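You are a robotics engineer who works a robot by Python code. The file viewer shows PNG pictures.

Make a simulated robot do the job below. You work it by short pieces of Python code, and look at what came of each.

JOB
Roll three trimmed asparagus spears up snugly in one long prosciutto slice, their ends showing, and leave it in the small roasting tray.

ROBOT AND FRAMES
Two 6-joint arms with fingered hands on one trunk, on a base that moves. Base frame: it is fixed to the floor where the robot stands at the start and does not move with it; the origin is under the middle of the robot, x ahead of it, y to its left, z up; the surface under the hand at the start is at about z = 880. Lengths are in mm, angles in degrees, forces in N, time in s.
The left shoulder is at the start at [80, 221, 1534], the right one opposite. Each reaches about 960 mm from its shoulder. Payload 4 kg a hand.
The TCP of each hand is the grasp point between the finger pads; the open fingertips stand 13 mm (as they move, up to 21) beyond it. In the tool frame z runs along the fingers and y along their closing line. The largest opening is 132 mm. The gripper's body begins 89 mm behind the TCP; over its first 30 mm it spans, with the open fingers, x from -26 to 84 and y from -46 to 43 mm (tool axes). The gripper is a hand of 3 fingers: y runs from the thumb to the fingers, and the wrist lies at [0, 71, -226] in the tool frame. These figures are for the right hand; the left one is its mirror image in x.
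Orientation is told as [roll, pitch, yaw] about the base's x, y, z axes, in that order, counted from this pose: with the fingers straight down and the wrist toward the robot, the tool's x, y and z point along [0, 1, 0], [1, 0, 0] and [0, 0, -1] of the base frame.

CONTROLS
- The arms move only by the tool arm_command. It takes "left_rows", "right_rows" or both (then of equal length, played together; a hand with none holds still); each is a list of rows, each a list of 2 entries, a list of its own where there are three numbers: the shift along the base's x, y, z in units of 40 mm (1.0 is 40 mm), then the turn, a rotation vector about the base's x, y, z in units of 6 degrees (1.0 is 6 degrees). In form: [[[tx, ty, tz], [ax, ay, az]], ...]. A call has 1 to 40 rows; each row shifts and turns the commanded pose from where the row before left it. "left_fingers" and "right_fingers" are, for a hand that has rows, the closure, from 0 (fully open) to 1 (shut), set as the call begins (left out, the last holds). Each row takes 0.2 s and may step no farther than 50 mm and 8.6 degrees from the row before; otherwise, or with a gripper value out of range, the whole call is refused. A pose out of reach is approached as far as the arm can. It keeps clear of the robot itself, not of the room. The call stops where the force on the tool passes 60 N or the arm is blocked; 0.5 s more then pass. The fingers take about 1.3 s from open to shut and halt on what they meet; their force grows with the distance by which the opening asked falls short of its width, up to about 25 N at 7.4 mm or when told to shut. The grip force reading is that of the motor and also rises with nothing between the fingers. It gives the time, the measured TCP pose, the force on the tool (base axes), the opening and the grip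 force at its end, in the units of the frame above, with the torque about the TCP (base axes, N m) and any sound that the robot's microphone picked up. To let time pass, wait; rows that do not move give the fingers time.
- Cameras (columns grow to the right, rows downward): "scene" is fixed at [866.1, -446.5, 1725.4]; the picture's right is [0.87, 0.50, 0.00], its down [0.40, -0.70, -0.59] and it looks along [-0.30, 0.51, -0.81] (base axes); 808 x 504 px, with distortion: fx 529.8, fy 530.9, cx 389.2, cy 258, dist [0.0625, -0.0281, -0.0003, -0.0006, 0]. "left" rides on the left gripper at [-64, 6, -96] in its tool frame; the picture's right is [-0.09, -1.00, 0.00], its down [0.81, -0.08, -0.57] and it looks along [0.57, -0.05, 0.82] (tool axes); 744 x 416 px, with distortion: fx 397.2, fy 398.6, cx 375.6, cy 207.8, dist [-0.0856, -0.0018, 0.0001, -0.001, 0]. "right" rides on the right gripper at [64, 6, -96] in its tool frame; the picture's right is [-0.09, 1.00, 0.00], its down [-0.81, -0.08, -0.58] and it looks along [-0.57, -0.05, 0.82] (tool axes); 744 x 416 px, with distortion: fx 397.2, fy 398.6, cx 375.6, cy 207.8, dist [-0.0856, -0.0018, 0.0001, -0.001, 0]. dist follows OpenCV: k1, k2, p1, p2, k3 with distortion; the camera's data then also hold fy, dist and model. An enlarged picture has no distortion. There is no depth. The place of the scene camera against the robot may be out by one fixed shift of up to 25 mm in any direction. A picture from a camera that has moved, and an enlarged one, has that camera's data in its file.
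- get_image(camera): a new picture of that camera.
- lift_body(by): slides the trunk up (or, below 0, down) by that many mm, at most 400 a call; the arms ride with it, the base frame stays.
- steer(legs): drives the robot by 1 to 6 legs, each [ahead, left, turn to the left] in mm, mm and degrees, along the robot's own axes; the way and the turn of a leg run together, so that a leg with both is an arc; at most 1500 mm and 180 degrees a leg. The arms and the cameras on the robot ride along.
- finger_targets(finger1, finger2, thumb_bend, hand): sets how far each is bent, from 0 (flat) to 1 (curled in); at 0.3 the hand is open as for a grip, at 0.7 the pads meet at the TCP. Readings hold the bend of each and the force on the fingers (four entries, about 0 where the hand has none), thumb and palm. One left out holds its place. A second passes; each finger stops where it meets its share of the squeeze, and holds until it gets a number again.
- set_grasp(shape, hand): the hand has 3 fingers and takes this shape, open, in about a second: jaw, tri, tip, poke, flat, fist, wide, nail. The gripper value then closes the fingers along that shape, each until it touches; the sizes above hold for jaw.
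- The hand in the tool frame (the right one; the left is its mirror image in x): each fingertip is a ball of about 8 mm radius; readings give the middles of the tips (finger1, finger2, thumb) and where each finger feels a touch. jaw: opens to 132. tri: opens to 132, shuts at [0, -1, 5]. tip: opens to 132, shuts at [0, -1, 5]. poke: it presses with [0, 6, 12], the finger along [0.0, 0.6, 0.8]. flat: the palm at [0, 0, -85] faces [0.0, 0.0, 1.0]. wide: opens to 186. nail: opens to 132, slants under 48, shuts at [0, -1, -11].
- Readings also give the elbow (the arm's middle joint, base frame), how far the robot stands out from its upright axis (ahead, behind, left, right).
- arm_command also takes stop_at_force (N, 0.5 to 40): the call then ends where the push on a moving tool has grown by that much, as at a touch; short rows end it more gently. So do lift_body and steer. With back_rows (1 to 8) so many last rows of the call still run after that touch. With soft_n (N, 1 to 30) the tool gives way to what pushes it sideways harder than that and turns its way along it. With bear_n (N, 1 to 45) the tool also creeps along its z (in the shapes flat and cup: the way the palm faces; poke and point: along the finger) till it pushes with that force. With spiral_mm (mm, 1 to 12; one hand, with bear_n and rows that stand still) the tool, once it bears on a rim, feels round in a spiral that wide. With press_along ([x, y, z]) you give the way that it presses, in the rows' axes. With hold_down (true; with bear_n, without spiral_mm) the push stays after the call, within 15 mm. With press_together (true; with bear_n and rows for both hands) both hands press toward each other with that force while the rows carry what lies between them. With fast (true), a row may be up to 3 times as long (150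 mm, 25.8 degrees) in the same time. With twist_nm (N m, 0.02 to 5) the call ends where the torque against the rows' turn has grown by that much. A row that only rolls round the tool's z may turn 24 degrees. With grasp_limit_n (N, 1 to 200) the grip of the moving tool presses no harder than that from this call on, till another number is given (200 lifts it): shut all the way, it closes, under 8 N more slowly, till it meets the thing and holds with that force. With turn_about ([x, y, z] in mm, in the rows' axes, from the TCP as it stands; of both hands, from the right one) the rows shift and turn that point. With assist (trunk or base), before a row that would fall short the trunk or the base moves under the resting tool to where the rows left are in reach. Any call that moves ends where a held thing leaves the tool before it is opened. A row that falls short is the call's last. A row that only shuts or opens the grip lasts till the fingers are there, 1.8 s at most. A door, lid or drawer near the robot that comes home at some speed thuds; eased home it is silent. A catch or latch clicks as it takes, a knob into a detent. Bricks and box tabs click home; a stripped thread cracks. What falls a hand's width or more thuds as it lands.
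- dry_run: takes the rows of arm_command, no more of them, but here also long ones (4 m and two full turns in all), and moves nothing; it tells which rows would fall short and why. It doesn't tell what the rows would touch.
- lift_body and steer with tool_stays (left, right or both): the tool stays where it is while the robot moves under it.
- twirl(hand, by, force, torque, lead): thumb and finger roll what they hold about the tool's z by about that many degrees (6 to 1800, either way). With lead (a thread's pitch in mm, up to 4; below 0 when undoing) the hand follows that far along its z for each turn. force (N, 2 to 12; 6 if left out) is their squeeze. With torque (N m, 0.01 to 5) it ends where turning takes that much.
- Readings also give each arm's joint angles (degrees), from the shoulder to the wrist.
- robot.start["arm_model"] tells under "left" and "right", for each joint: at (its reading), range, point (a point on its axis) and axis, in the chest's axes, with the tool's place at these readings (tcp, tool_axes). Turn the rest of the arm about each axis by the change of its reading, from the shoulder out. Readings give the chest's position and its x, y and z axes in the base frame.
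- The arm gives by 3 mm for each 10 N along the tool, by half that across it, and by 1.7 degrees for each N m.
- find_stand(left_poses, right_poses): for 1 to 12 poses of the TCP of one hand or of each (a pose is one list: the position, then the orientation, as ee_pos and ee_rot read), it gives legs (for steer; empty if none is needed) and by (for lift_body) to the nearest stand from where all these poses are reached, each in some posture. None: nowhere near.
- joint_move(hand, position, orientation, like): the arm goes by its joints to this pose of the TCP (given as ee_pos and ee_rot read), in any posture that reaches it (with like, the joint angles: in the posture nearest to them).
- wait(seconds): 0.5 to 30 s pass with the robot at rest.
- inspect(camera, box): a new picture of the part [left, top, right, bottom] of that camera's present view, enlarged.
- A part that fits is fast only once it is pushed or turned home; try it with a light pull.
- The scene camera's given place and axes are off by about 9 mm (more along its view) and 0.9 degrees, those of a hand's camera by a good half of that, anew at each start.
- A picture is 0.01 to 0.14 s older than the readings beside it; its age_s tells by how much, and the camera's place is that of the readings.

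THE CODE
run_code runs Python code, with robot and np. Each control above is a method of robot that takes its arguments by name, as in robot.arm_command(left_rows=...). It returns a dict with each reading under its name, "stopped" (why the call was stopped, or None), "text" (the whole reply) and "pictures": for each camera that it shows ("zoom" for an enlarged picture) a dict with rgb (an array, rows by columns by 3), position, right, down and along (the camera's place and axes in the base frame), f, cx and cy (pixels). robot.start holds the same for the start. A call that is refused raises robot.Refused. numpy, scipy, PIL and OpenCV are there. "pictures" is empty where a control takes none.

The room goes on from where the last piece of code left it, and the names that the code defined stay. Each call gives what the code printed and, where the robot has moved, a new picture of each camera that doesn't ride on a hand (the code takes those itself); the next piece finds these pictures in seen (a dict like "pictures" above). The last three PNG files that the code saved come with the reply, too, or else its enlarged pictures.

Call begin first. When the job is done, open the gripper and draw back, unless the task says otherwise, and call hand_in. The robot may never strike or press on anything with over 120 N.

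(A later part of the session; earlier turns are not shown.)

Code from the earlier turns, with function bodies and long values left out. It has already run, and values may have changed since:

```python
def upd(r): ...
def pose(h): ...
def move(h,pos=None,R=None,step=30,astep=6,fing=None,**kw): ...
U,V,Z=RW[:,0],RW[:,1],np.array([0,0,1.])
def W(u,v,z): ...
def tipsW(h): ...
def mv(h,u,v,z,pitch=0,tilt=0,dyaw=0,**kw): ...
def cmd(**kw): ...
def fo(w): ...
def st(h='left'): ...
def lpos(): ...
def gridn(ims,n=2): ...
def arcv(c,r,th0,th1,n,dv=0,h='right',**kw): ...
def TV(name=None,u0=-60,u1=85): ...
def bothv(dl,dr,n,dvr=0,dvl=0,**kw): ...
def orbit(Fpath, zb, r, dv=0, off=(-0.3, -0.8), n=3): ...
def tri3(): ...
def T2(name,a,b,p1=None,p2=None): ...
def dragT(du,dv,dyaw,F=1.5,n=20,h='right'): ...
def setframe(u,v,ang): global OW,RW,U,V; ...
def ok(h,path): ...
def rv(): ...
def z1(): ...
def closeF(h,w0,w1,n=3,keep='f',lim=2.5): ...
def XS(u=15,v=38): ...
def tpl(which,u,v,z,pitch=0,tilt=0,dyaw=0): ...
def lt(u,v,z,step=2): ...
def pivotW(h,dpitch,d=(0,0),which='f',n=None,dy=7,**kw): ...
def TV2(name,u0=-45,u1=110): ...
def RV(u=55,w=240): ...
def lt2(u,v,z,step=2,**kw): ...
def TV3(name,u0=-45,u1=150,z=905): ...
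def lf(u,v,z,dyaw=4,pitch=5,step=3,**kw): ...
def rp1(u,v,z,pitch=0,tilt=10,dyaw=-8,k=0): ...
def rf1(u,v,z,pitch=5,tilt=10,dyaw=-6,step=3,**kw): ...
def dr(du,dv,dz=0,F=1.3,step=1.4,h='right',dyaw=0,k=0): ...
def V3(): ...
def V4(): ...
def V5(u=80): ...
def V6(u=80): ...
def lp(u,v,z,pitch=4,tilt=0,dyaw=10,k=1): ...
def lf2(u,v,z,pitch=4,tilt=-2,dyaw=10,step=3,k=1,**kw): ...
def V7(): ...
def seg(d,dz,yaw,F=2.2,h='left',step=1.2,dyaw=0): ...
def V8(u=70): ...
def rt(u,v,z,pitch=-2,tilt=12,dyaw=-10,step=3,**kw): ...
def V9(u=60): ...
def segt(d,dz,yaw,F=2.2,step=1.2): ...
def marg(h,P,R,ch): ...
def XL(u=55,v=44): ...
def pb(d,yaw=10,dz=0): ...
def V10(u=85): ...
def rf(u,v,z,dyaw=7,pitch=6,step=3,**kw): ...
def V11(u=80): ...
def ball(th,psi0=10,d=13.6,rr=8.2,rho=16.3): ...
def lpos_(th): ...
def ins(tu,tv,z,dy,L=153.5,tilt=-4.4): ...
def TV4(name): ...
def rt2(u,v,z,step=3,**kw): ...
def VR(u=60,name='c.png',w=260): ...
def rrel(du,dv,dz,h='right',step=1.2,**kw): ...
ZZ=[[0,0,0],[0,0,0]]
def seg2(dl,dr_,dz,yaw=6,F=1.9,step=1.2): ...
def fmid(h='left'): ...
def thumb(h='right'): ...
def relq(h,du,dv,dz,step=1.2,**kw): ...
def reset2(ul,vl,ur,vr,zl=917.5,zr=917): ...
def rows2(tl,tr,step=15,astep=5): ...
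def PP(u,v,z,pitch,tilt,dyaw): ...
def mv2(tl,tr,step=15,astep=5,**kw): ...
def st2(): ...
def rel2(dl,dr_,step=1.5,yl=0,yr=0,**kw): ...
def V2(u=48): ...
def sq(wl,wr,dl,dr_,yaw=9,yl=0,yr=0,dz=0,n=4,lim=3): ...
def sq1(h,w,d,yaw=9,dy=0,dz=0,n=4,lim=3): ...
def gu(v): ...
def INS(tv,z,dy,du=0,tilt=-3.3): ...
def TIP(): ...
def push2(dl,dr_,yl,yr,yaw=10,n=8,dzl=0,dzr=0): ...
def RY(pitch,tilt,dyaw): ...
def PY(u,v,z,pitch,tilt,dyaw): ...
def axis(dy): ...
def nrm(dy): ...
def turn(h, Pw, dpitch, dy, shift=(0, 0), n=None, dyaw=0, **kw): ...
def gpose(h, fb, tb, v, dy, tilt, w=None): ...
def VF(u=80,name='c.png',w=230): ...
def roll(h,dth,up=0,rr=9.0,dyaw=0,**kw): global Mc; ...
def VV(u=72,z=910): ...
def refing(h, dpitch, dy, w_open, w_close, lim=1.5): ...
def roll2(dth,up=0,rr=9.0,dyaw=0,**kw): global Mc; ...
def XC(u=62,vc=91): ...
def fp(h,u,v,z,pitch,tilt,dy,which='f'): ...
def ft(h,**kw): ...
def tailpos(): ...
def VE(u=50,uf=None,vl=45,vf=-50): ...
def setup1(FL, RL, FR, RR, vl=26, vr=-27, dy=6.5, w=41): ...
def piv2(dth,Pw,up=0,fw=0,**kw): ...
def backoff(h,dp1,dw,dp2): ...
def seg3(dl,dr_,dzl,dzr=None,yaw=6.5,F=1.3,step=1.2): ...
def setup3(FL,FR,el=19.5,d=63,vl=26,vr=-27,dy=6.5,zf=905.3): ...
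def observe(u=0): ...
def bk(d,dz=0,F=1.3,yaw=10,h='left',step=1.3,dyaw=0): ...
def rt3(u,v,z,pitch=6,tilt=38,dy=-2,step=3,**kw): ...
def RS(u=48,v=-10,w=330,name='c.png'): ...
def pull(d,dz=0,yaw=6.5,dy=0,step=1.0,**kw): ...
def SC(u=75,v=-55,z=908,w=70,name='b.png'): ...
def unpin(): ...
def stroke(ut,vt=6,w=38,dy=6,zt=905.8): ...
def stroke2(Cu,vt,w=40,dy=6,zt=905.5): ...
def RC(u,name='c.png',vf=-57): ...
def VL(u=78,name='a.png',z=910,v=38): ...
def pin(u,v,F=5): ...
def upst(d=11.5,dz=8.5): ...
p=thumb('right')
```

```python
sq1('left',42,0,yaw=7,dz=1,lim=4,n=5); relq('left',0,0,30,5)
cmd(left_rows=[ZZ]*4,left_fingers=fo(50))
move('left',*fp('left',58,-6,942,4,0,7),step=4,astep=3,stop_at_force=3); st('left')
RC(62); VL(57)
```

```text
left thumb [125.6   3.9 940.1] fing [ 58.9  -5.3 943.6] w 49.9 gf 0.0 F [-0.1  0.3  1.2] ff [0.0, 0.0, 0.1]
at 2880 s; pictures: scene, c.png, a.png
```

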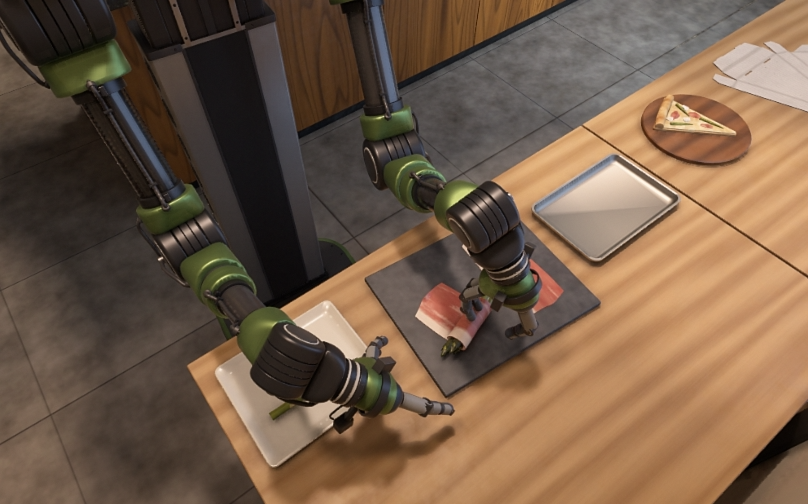

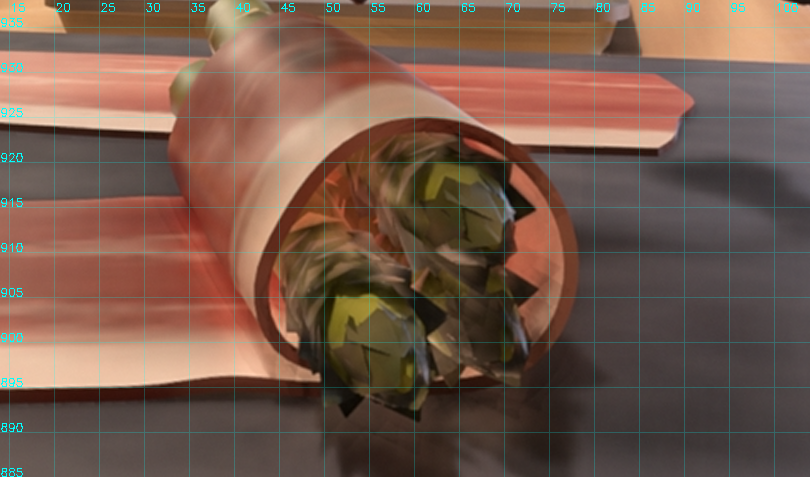

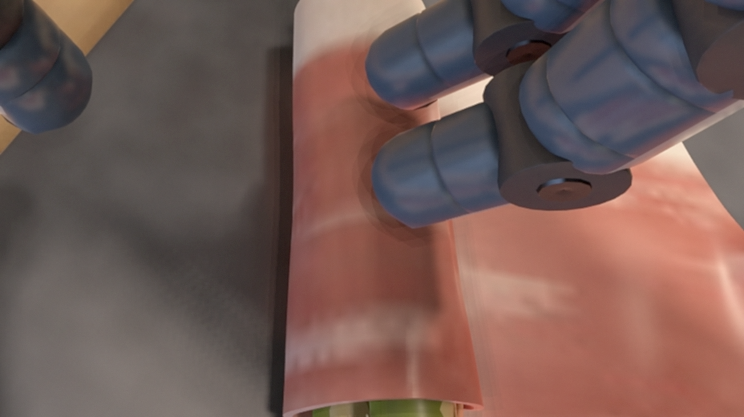

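```python
relq('left',0,0,-8,2,stop_at_force=2)
r=cmd(left_rows=[ZZ]*7,bear_n=2.0,press_along=[0,0,-1]); st('left')
seg(10,0.5,6,F=2.3); 
RC(58); VL(52,v=30)
```

```text
left thumb [125.    2.6 927.8] fing [ 58.4  -6.7 931.5] w 50.2 gf 0.1 F [-0.5  1.2  1.6] ff [0.0, 0.1, 0.0]
[[49.6, 5.5, 929.3], [49.7, -18.0, 929.5]] F [0.3 0.3 2. ]
at 2886 s; pictures: scene, c.png, a.png
```

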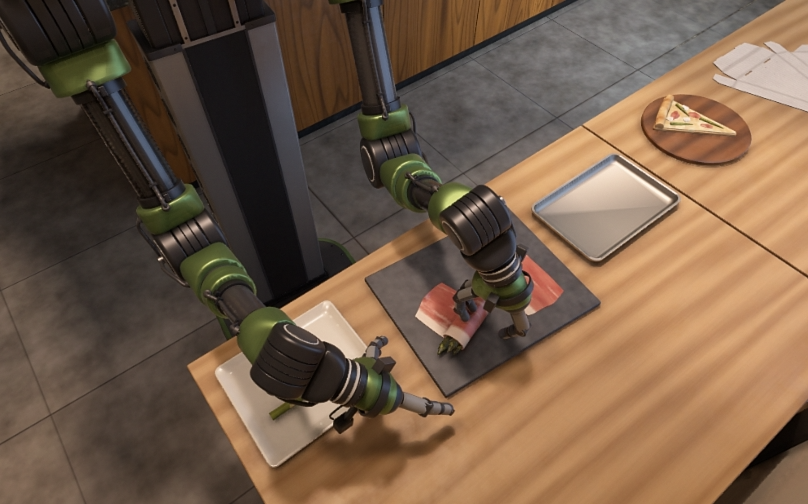

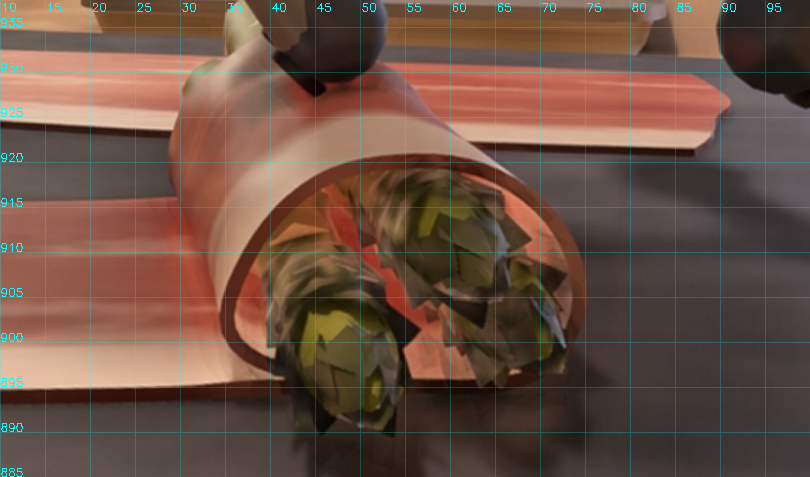

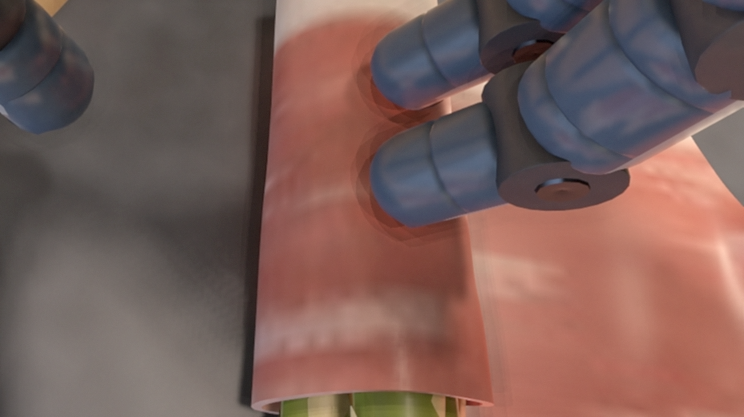

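```python
seg(6,0,6,F=1.5)
RC(55,'b.png')
relq('left',0,0,9,3); st('left')
RC(55); VL(48,v=30)
```

```text
[[41.0, 5.7, 927.2], [44.3, -17.9, 926.6]] F [-0.1 -0.   0.4]
left thumb [109.1   2.3 933.2] fing [ 42.8  -6.4 935.9] w 49.8 gf 0.0 F [-0.   0.1  0.1] ff [0.1, 0.0, 0.0]
at 2888 s; pictures: scene, b.png, c.png, a.png
```

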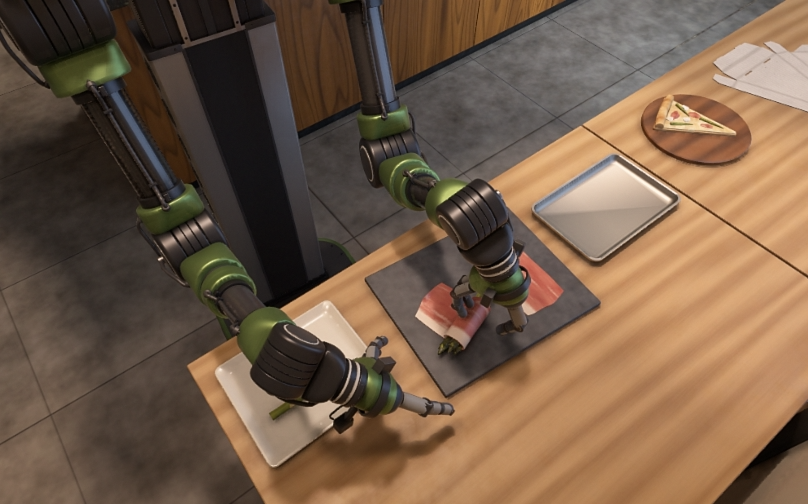

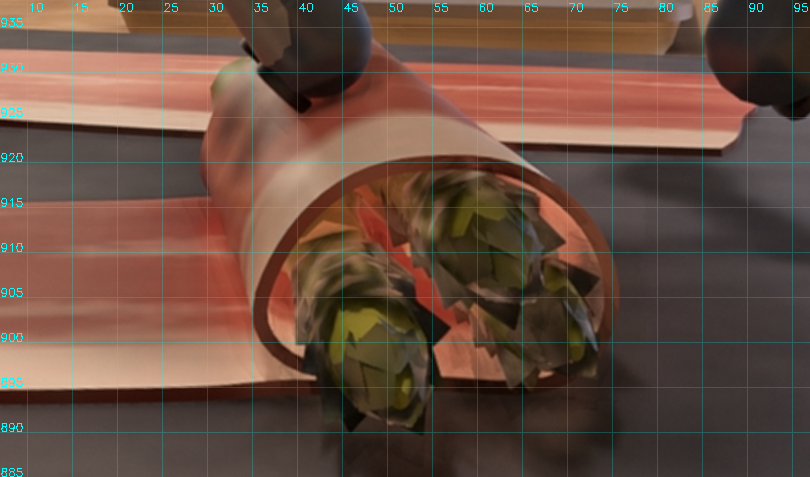

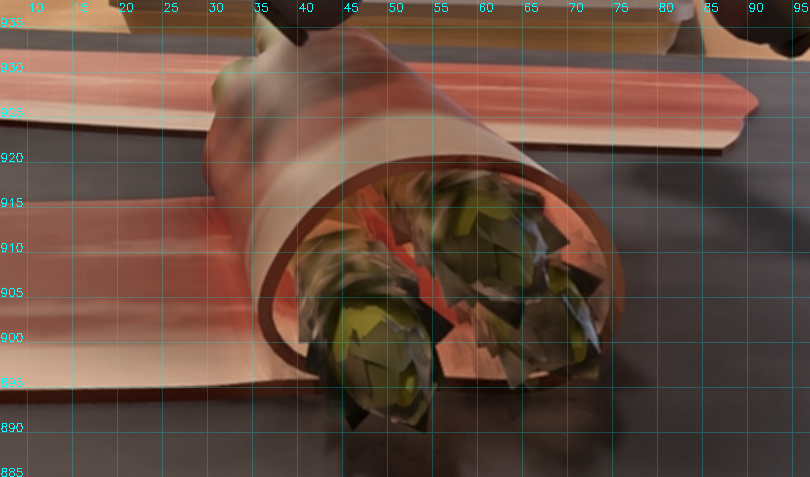

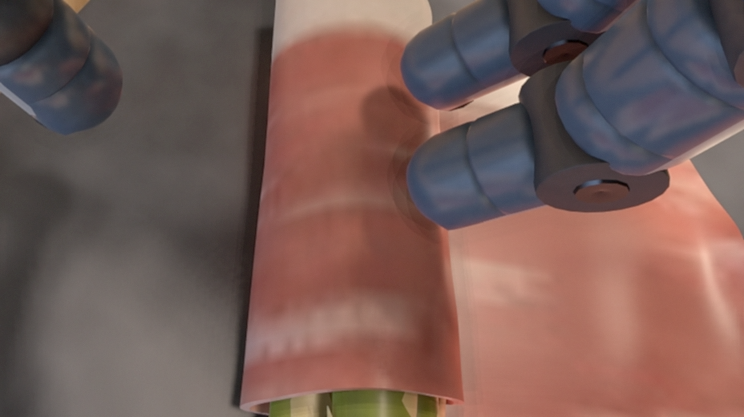

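```python
cmd(left_rows=[ZZ]*4,left_fingers=fo(42),grasp_limit_n=4)
def astride(uc,vc,dy=6.5,zf=904.8,dzt=-1.0,top=934):
    t=thumb('left'); f=fmid('left')
    move('left',*fp('left',uc-(t[0]-f[0])/2,vc-3,top,2.5,0,dy),step=5,astep=3,stop_at_force=3)
    t=thumb('left'); f=fmid('left'); dp=np.degrees((t[2]-f[2]-dzt)/(t[0]-f[0])); turn('left',(t+f)/2,dp,dy)
    c=(thumb('left')+fmid('left'))/2; relq('left',uc-c[0],0,913-fmid('left')[2],2.5,stop_at_force=2.5)
    c=(thumb('left')+fmid('left'))/2; relq('left',uc-c[0],0,zf-fmid('left')[2],1.0,stop_at_force=2.5); st('left')
astride(54,-4)
sq1('left',34,-1.5,yaw=6.5,lim=2.5,n=5); st('left')
sq1('left',28,-1.2,yaw=6.5,lim=2.5,n=6); st('left')
RC(55); VL(48)
```

```text
left thumb [ 83.6  -1.3 903.7] fing [ 24.9  -7.9 904.8] w 41.9 gf 0.1 F [ 0.2 -0.8 -0.2] ff [0.1, 0.0, 0.1]
left thumb [ 76.5  -1.7 903.5] fing [ 27.3  -7.3 904.8] w 31.9 gf 1.0 F [ 0.5  0.9 -0.6] ff [0.1, 0.0, 0.1]
left thumb [ 74.1  -2.7 904.2] fing [ 27.1  -7.5 904.9] w 31.0 gf 2.3 F [0.7 0.2 0.6] ff [0.0, 0.0, 0.1]
at 2899 s; pictures: scene, c.png, a.png
```

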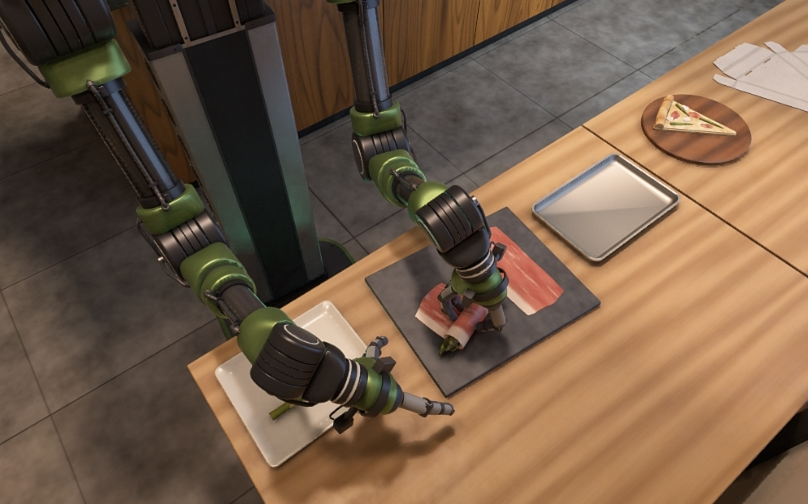

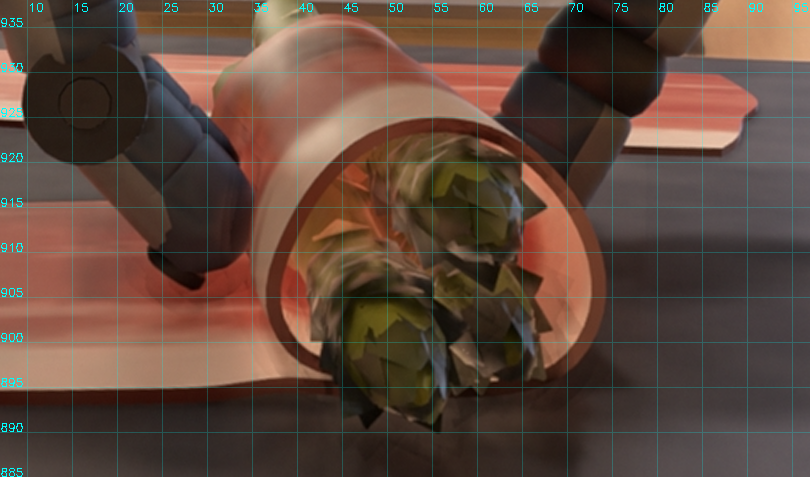

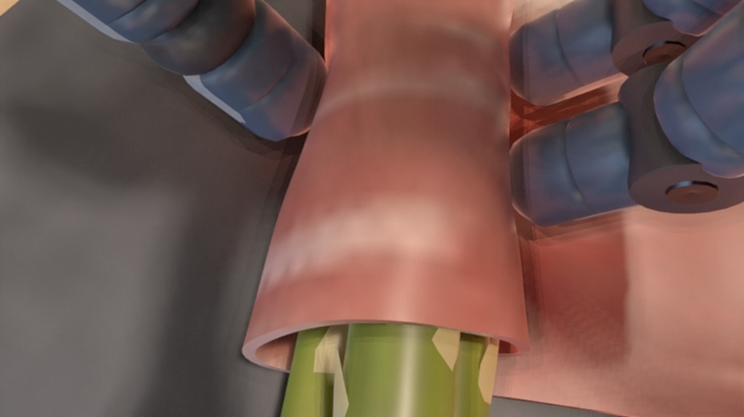

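```python
pin(-24,-14)
pull(4,dz=0,yaw=6,step=0.8); upd(robot.wait(seconds=0.5)); st('left')
VL(52); SC(58,-62)
```

```text
right thumb [-24.1 -14.3 903.4] fing [-172.    -8.8  919.7] w 132.0 gf 0.1 F [-0.9 -0.3  4.8] ff [0.1, 0.0, 0.1]
left thumb [ 77.2  -2.1 904.2] fing [ 30.1  -7.  905. ] w 31.0 gf 2.9 F [ 0.4 -0.2  0.1] ff [0.0, 0.1, 0.0]
right thumb [-23.8 -14.2 903.3] fing [-171.7   -8.7  919.9] w 131.7 gf 0.1 F [-1.6 -1.2  5. ] ff [0.0, 0.0, 0.0]
left thumb [ 77.3  -2.2 904. ] fing [ 30.2  -7.  904.8] w 31.0 gf 2.2 F [-0.6  0.9  1.2] ff [0.1, 0.1, 0.0]
at 2913 s; pictures: scene, a.png, b.png
```

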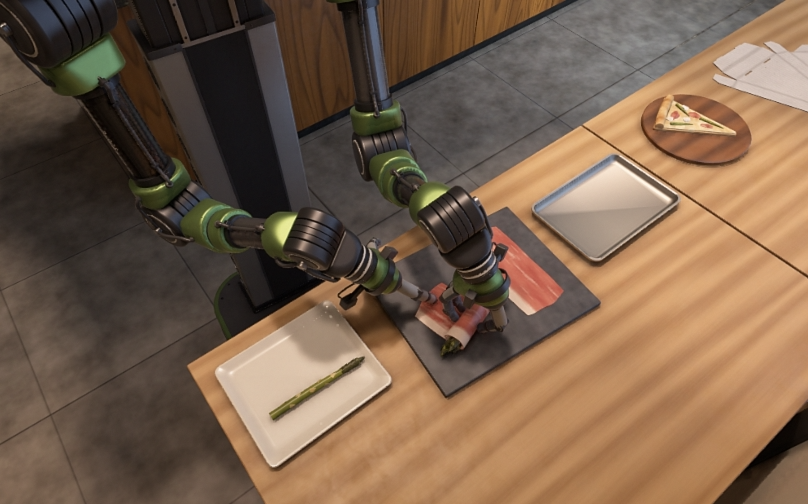

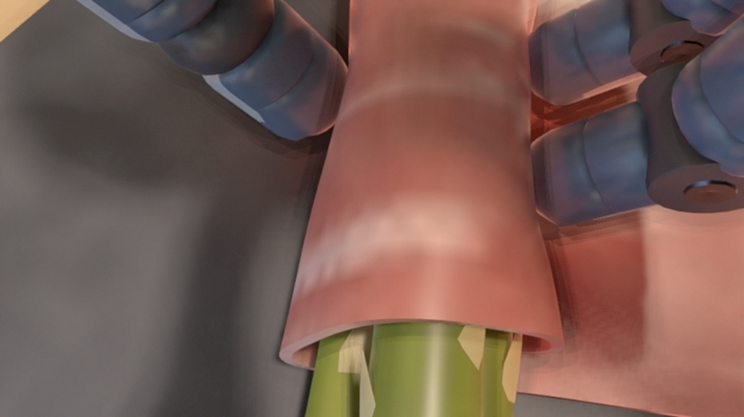

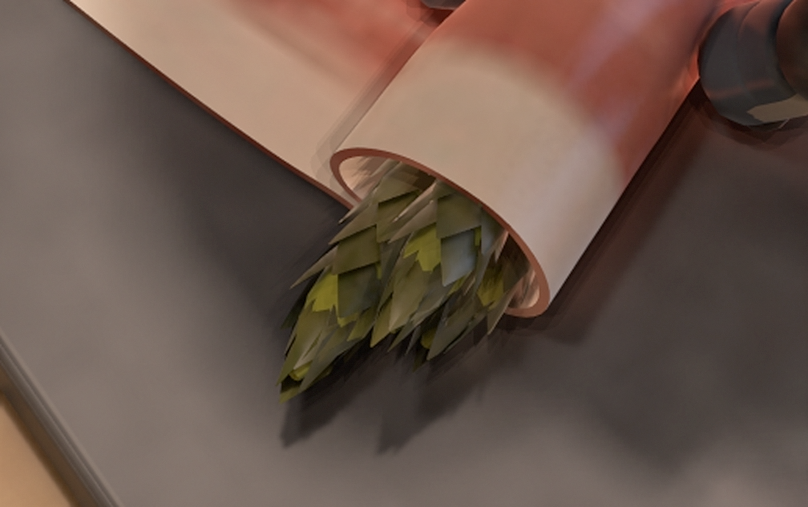

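```python
cmd(left_rows=[[list((nrm(6)*10.0)/4/40),[0,0,0]]]*4,left_fingers=fo(52),grasp_limit_n=4); st('left')
move('left',*fp('left',30,-7,904.8,2.5,0,6),step=1.2,astep=3,stop_at_force=2.5); st('left')
upst(8,8)
VL(56); SC(62,-62)
```

```text
left thumb [ 97.3  -0.2 903.4] fing [ 28.1  -8.2 904.8] w 52.2 gf 0.1 F [ 0.3  0.5 -0.3] ff [0.0, 0.0, 0.0]
left thumb [100.6   1.  903.7] fing [ 31.4  -7.  905.4] w 52.5 gf 0.1 F [ 0.4 -0.   0.3] ff [0.0, 0.0, 0.0]
left thumb [109.8   2.7 912.9] fing [ 40.5  -4.8 914.1] w 52.2 gf 0.1 F [-0.1 -1.   0.1] ff [0.0, 0.0, 0.1]
at 2918 s; pictures: scene, a.png, b.png
```

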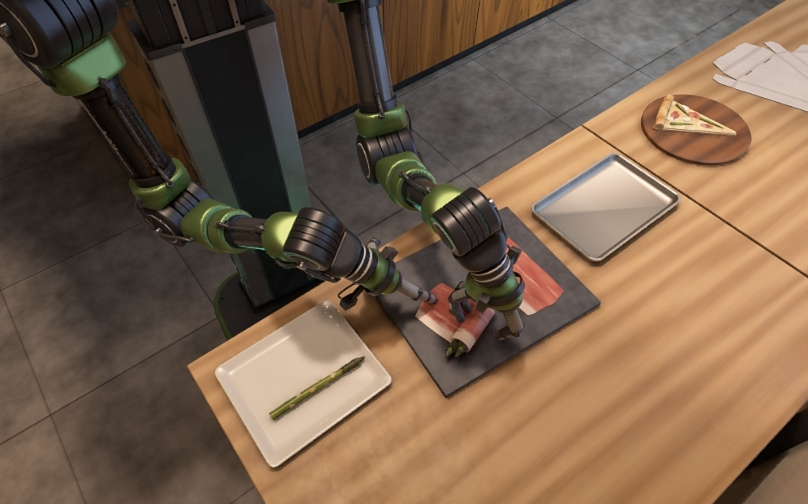

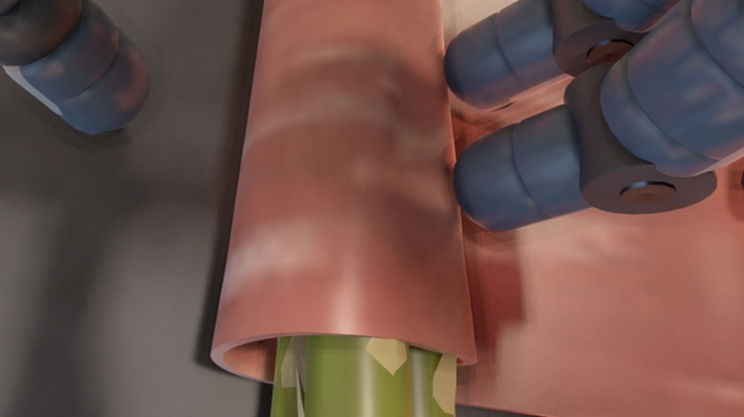

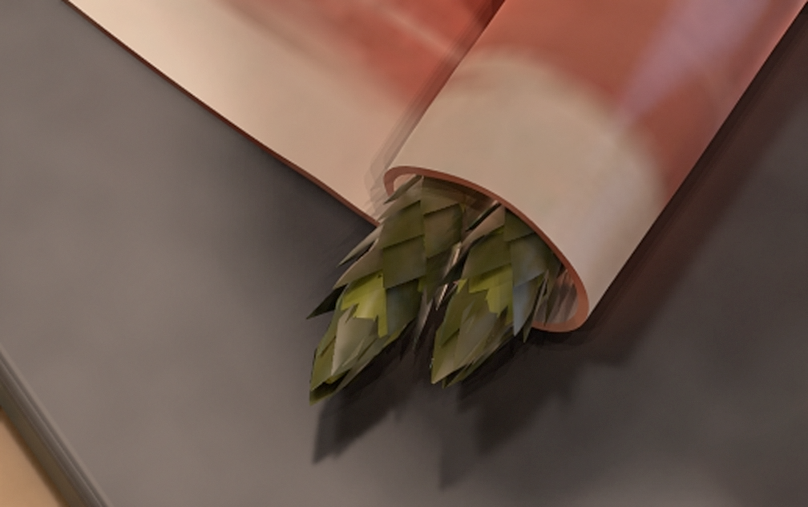

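```python
relq('left',-3,0,5,2); relq('left',0,0,12,4)
cmd(left_rows=[ZZ]*4,left_fingers=fo(39),grasp_limit_n=4)
t=thumb('left'); f=fmid('left'); dp=np.degrees((t[2]-f[2]-0.0)/(t[0]-f[0])); turn('left',(t+f)/2,dp,6)
for u,z,stp in [(81,930,3),(80,921,1.5),(82.3,913.5,1.3),(84.3,908,1.0),(84.5,905,1.0)]:
    t=thumb('left'); relq('left',u-t[0],-1-t[1],z-t[2],stp,stop_at_force=4.5)
st('left')
VL(56); SC(62,-62)
```

```text
left thumb [ 85.   -0.4 905. ] fing [ 29.1  -6.6 904.9] w 38.4 gf 0.0 F [-0.2  0.5  0.6] ff [0.1, 0.1, 0.0]
at 2931 s; pictures: scene, a.png, b.png
```

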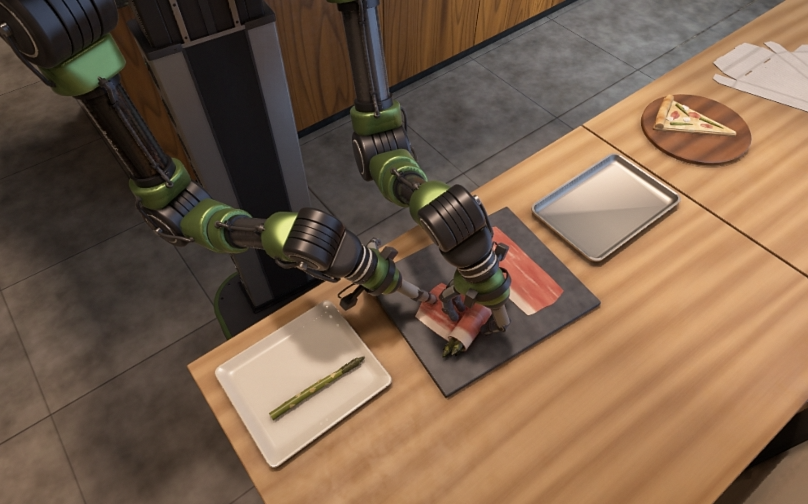

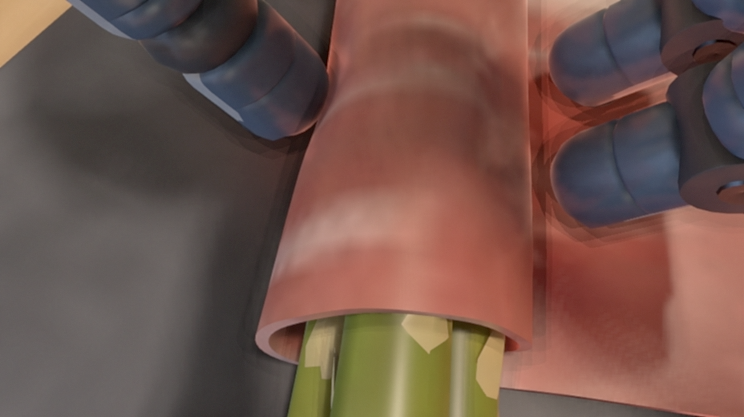

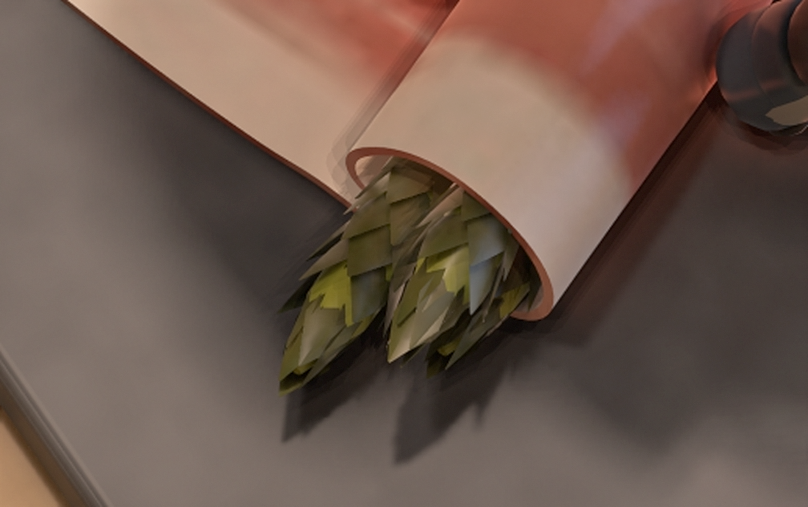

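```python
sq1('left',32,2.6,yaw=6,lim=3,n=6); st('left')
sq1('left',27.5,0.3,yaw=6,lim=3,n=5); st('left')
VL(58,'c.png')
pull(5,dz=-0.3,yaw=6,step=0.8); upd(robot.wait(seconds=0.5)); st('left')
VL(63); SC(67,-62)
```

```text
left thumb [ 82.8  -1.3 902.9] fing [ 35.2  -6.3 903.9] w 28.7 gf 0.3 F [-0.1 -0.5  0.2] ff [0.0, 0.0, 0.1]
left thumb [ 82.1  -1.5 904.9] fing [ 35.8  -6.1 904.8] w 28.8 gf 2.8 F [ 0.7 -0.3  0.1] ff [0.0, 0.0, 0.0]
left thumb [ 85.5  -0.  905. ] fing [ 39.2  -4.7 904.9] w 28.7 gf 2.9 F [-1.1 -0.   0.6] ff [0.0, 0.0, 0.1]
right thumb [-24.1 -14.3 903.1] fing [-172.4   -8.6  918.9] w 131.8 gf 0.0 F [ 0.8 -0.2  4.1] ff [0.0, 0.1, 0.0]
left thumb [ 85.7  -0.1 905. ] fing [ 39.4  -4.8 904.9] w 28.7 gf 3.2 F [-1.3  0.4  1. ] ff [0.0, 0.0, 0.0]
at 2936 s; pictures: scene, c.png, a.png, b.png
```

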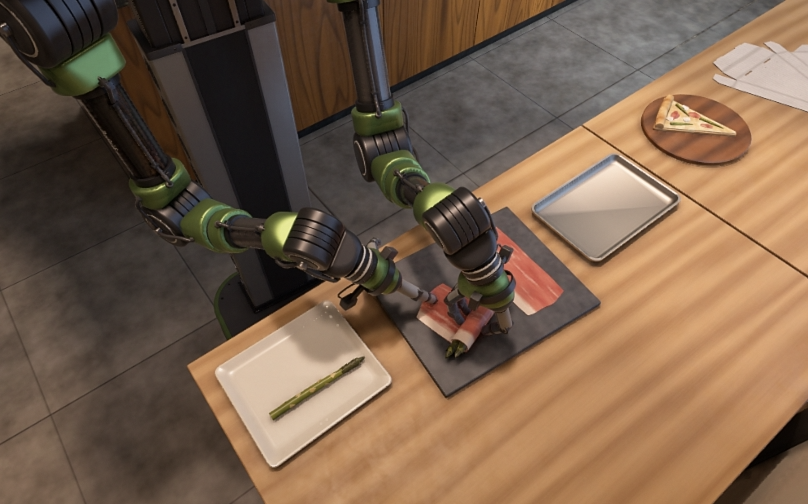

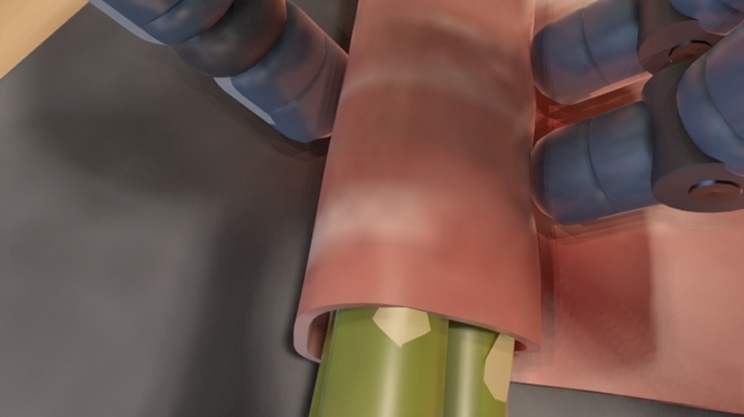

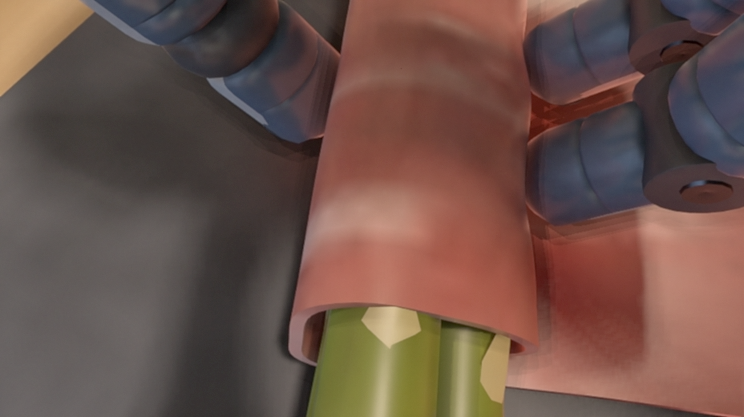

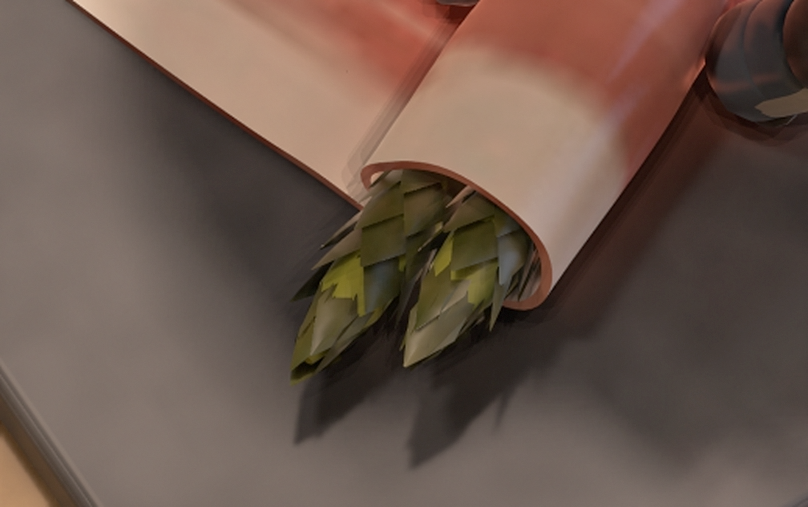

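```python
def unpin(uo=55):
    relq('right',0,-4,10,3); p=thumb('right'); rt3(p[0],-90,950,tilt=37,step=10)
    mv('right',30,-158,968,2,39,-2); mv('right',uo,-162,934,-5,41,-4)
relq('left',-0.5,0,0,1)
unpin()
RC(66); VL(62); st('left')
```

```text
left thumb [ 86.9  -2.2 906.4] fing [ 40.7  -6.8 906.3] w 28.7 gf 2.8 F [-0.7  0.3  0.5] ff [0.0, 0.0, 0.0]
at 2943 s; pictures: scene, c.png, a.png
```

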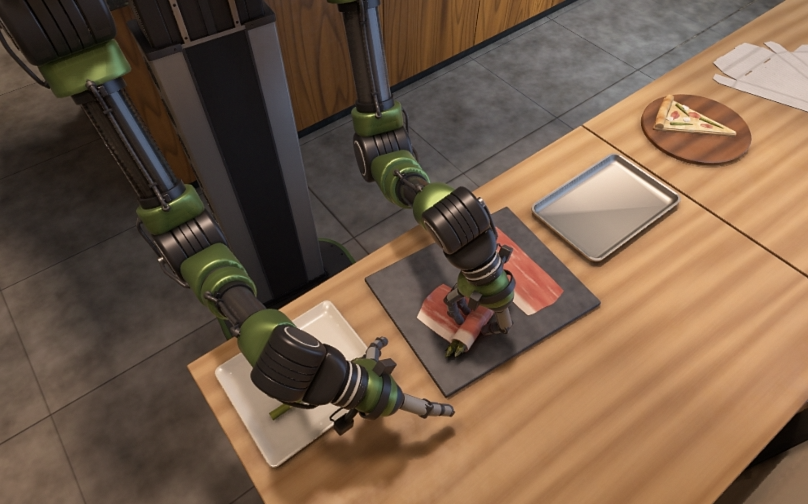

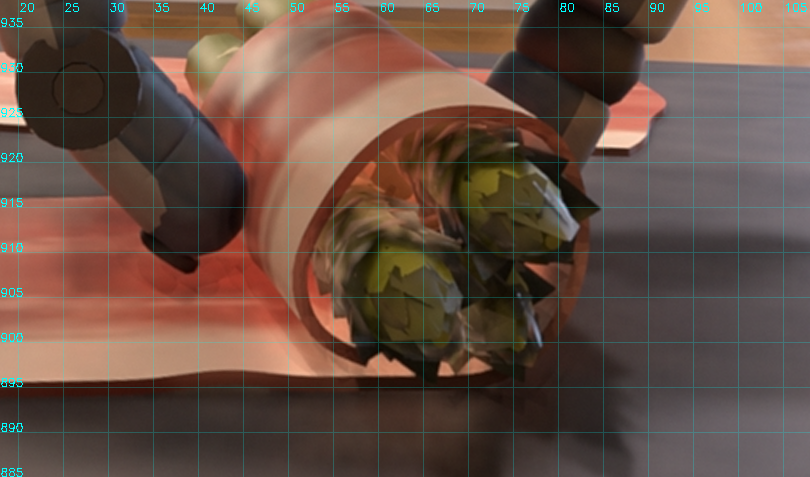

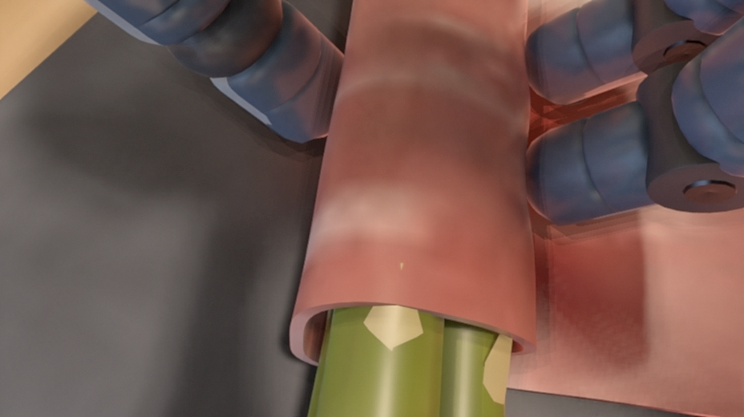

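```python
ft('left',finger1=0.47,finger2=0.47); upd(robot.wait(seconds=1.5)); st('left')
RC(64,'b.png')
def tgo(u,z,v=None,dp=0,step=1.0,dy=6,**kw):
    t=thumb('left'); P,R=pose('left'); 
    d=nrm(dy)*(u-t[0])/np.cos(np.radians(dy))+Z*(z-t[2])
    if v is not None: d=U*(u-t[0])+V*(v-t[1])+Z*(z-t[2])
    n=max(2,int(np.ceil(np.linalg.norm(d)/step)))
    cmd(left_rows=[[list(d/n/40),list(axis(dy)*dp/n/6)]]*n,turn_about=list(W(*t)-P),**kw); st('left')
tgo(83.5,912.5,dp=-4); tgo(79,918.5,dp=-4)
RC(62); VL(58)
```

```text
left thumb [ 83.6  -2.  905.7] fing [ 29.1  -8.2 905.6] w 40.7 gf 0.0 F [-0.2 -0.6 -0.5] ff [0.1, 0.1, 0.0]
[0.54, 0.53, 0.63] [[-11.9, 34.1, 5.9], [11.9, 36.2, 6.2], [-0.3, -19.7, 4.5]]
left thumb [ 83.6  -2.  905.7] fing [ 20.6  -9.  906.7] w 49.2 gf 0.0 F [ 0.2 -0.1  0.3] ff [0.1, 0.1, 0.0]
left thumb [ 83.6  -1.  911.6] fing [ 18.6  -7.9 907.7] w 51.1 gf 0.0 F [ 0.3 -0.1  0.2] ff [0.0, 0.0, 0.0]
left thumb [ 78.   -0.5 918.8] fing [ 13.4  -7.4 910.4] w 51.1 gf 0.1 F [ 0.9 -0.3  0.9] ff [0.0, 0.0, 0.0]
at 2951 s; pictures: scene, b.png, c.png, a.png
```

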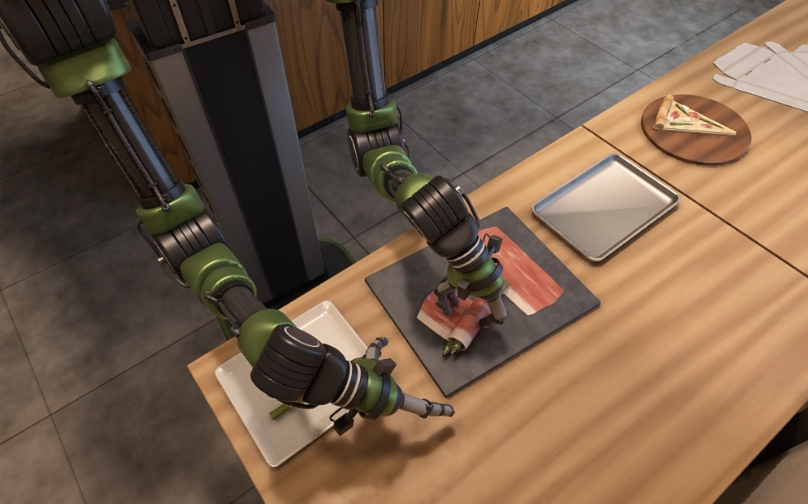

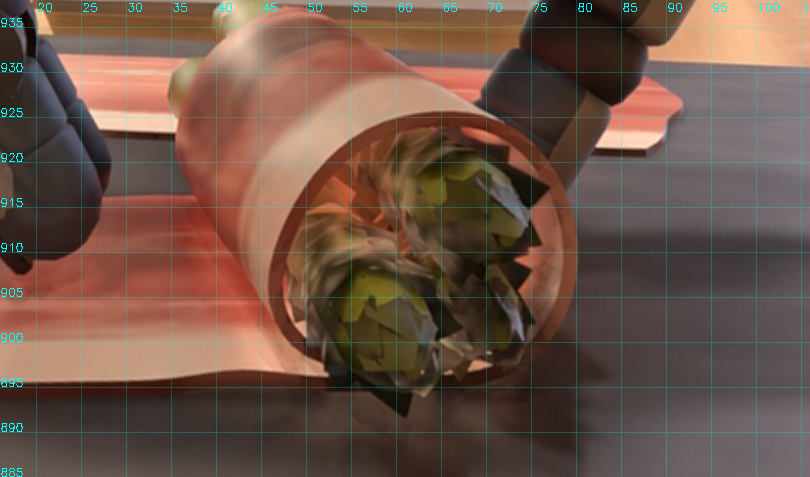

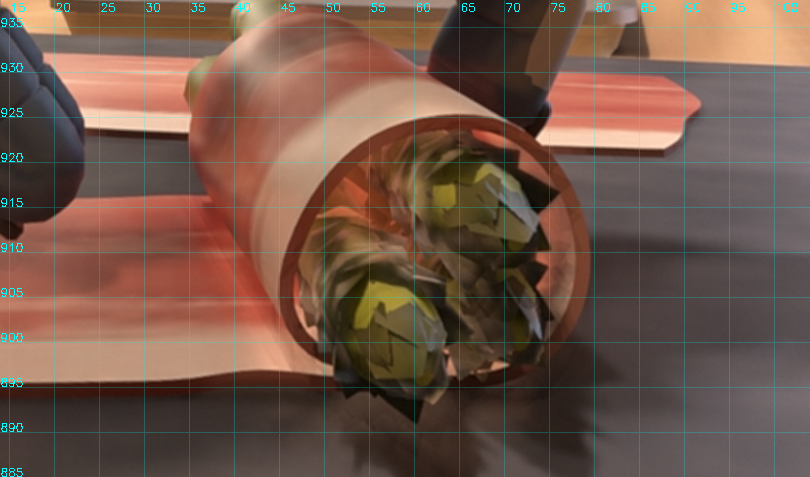

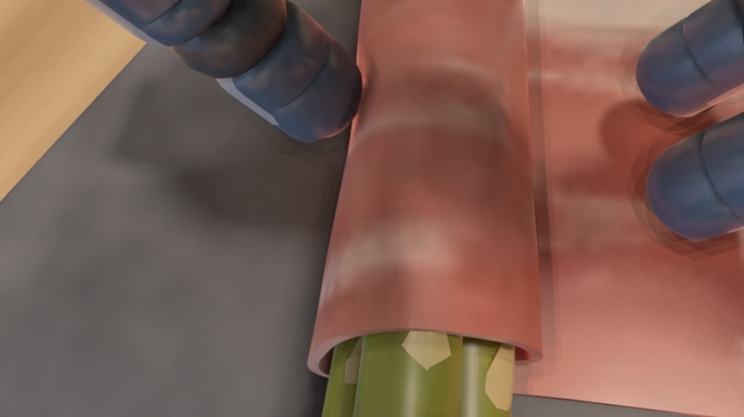

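```python
tgo(73.5,919.5); tgo(67,924.3)
RC(58); VL(53)
```

```text
left thumb [ 73.7  -0.7 919.5] fing [  9.2  -7.4 910.9] w 51.1 gf 0.1 F [0.5 0.6 0.9] ff [0.1, 0.0, 0.1]
left thumb [ 66.2  -3.  922.4] fing [  1.7  -9.9 913.8] w 51.1 gf 0.1 F [ 0.3 -0.   0.5] ff [0.0, 0.1, 0.0]
at 2955 s; pictures: scene, c.png, a.png
```

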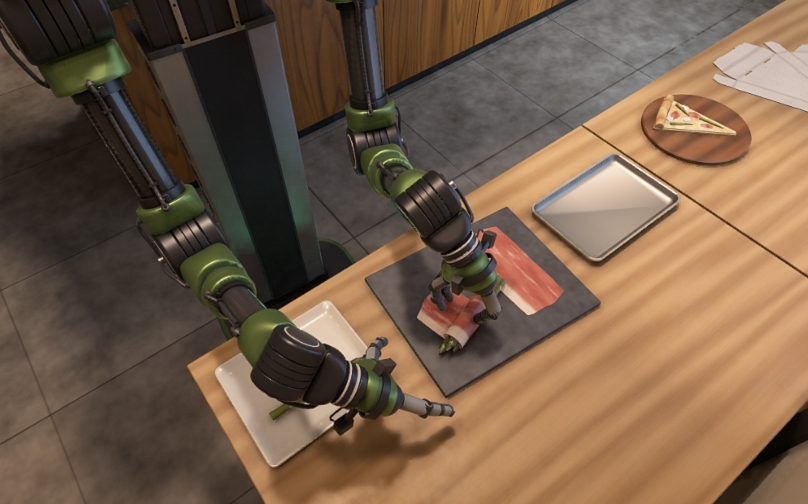

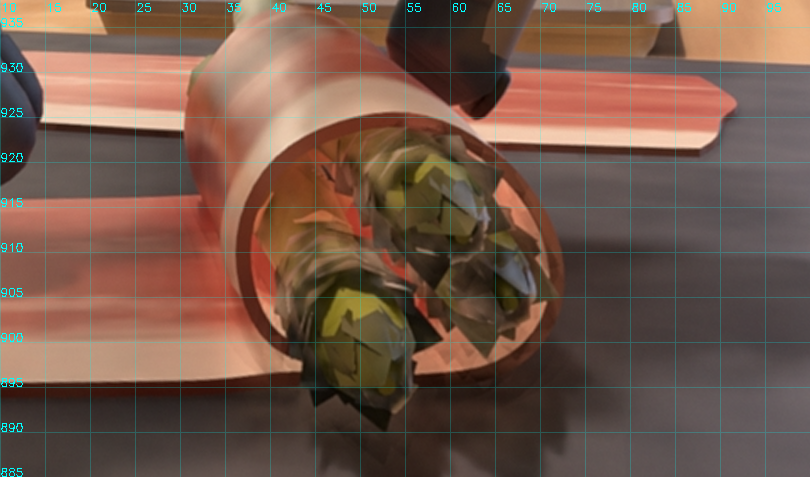

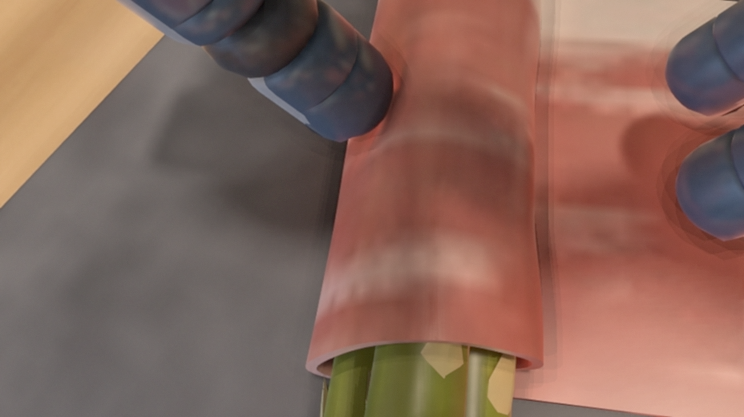

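```python
tgo(60,925.5); tgo(54,927.8)
RC(50); VL(46); TV3('b.png',z=895)
```

```text
left thumb [ 60.8  -2.8 927.2] fing [ -3.7  -9.7 918.6] w 51.1 gf 0.0 F [-1.3  0.8  0.7] ff [0.1, 0.0, 0.1]
left thumb [ 54.6  -2.1 927.4] fing [ -9.9  -9.1 918.6] w 51.4 gf 0.1 F [ 1.  -0.8  0.5] ff [0.0, 0.0, 0.0]
at 2962 s; pictures: scene, c.png, a.png, b.png
```

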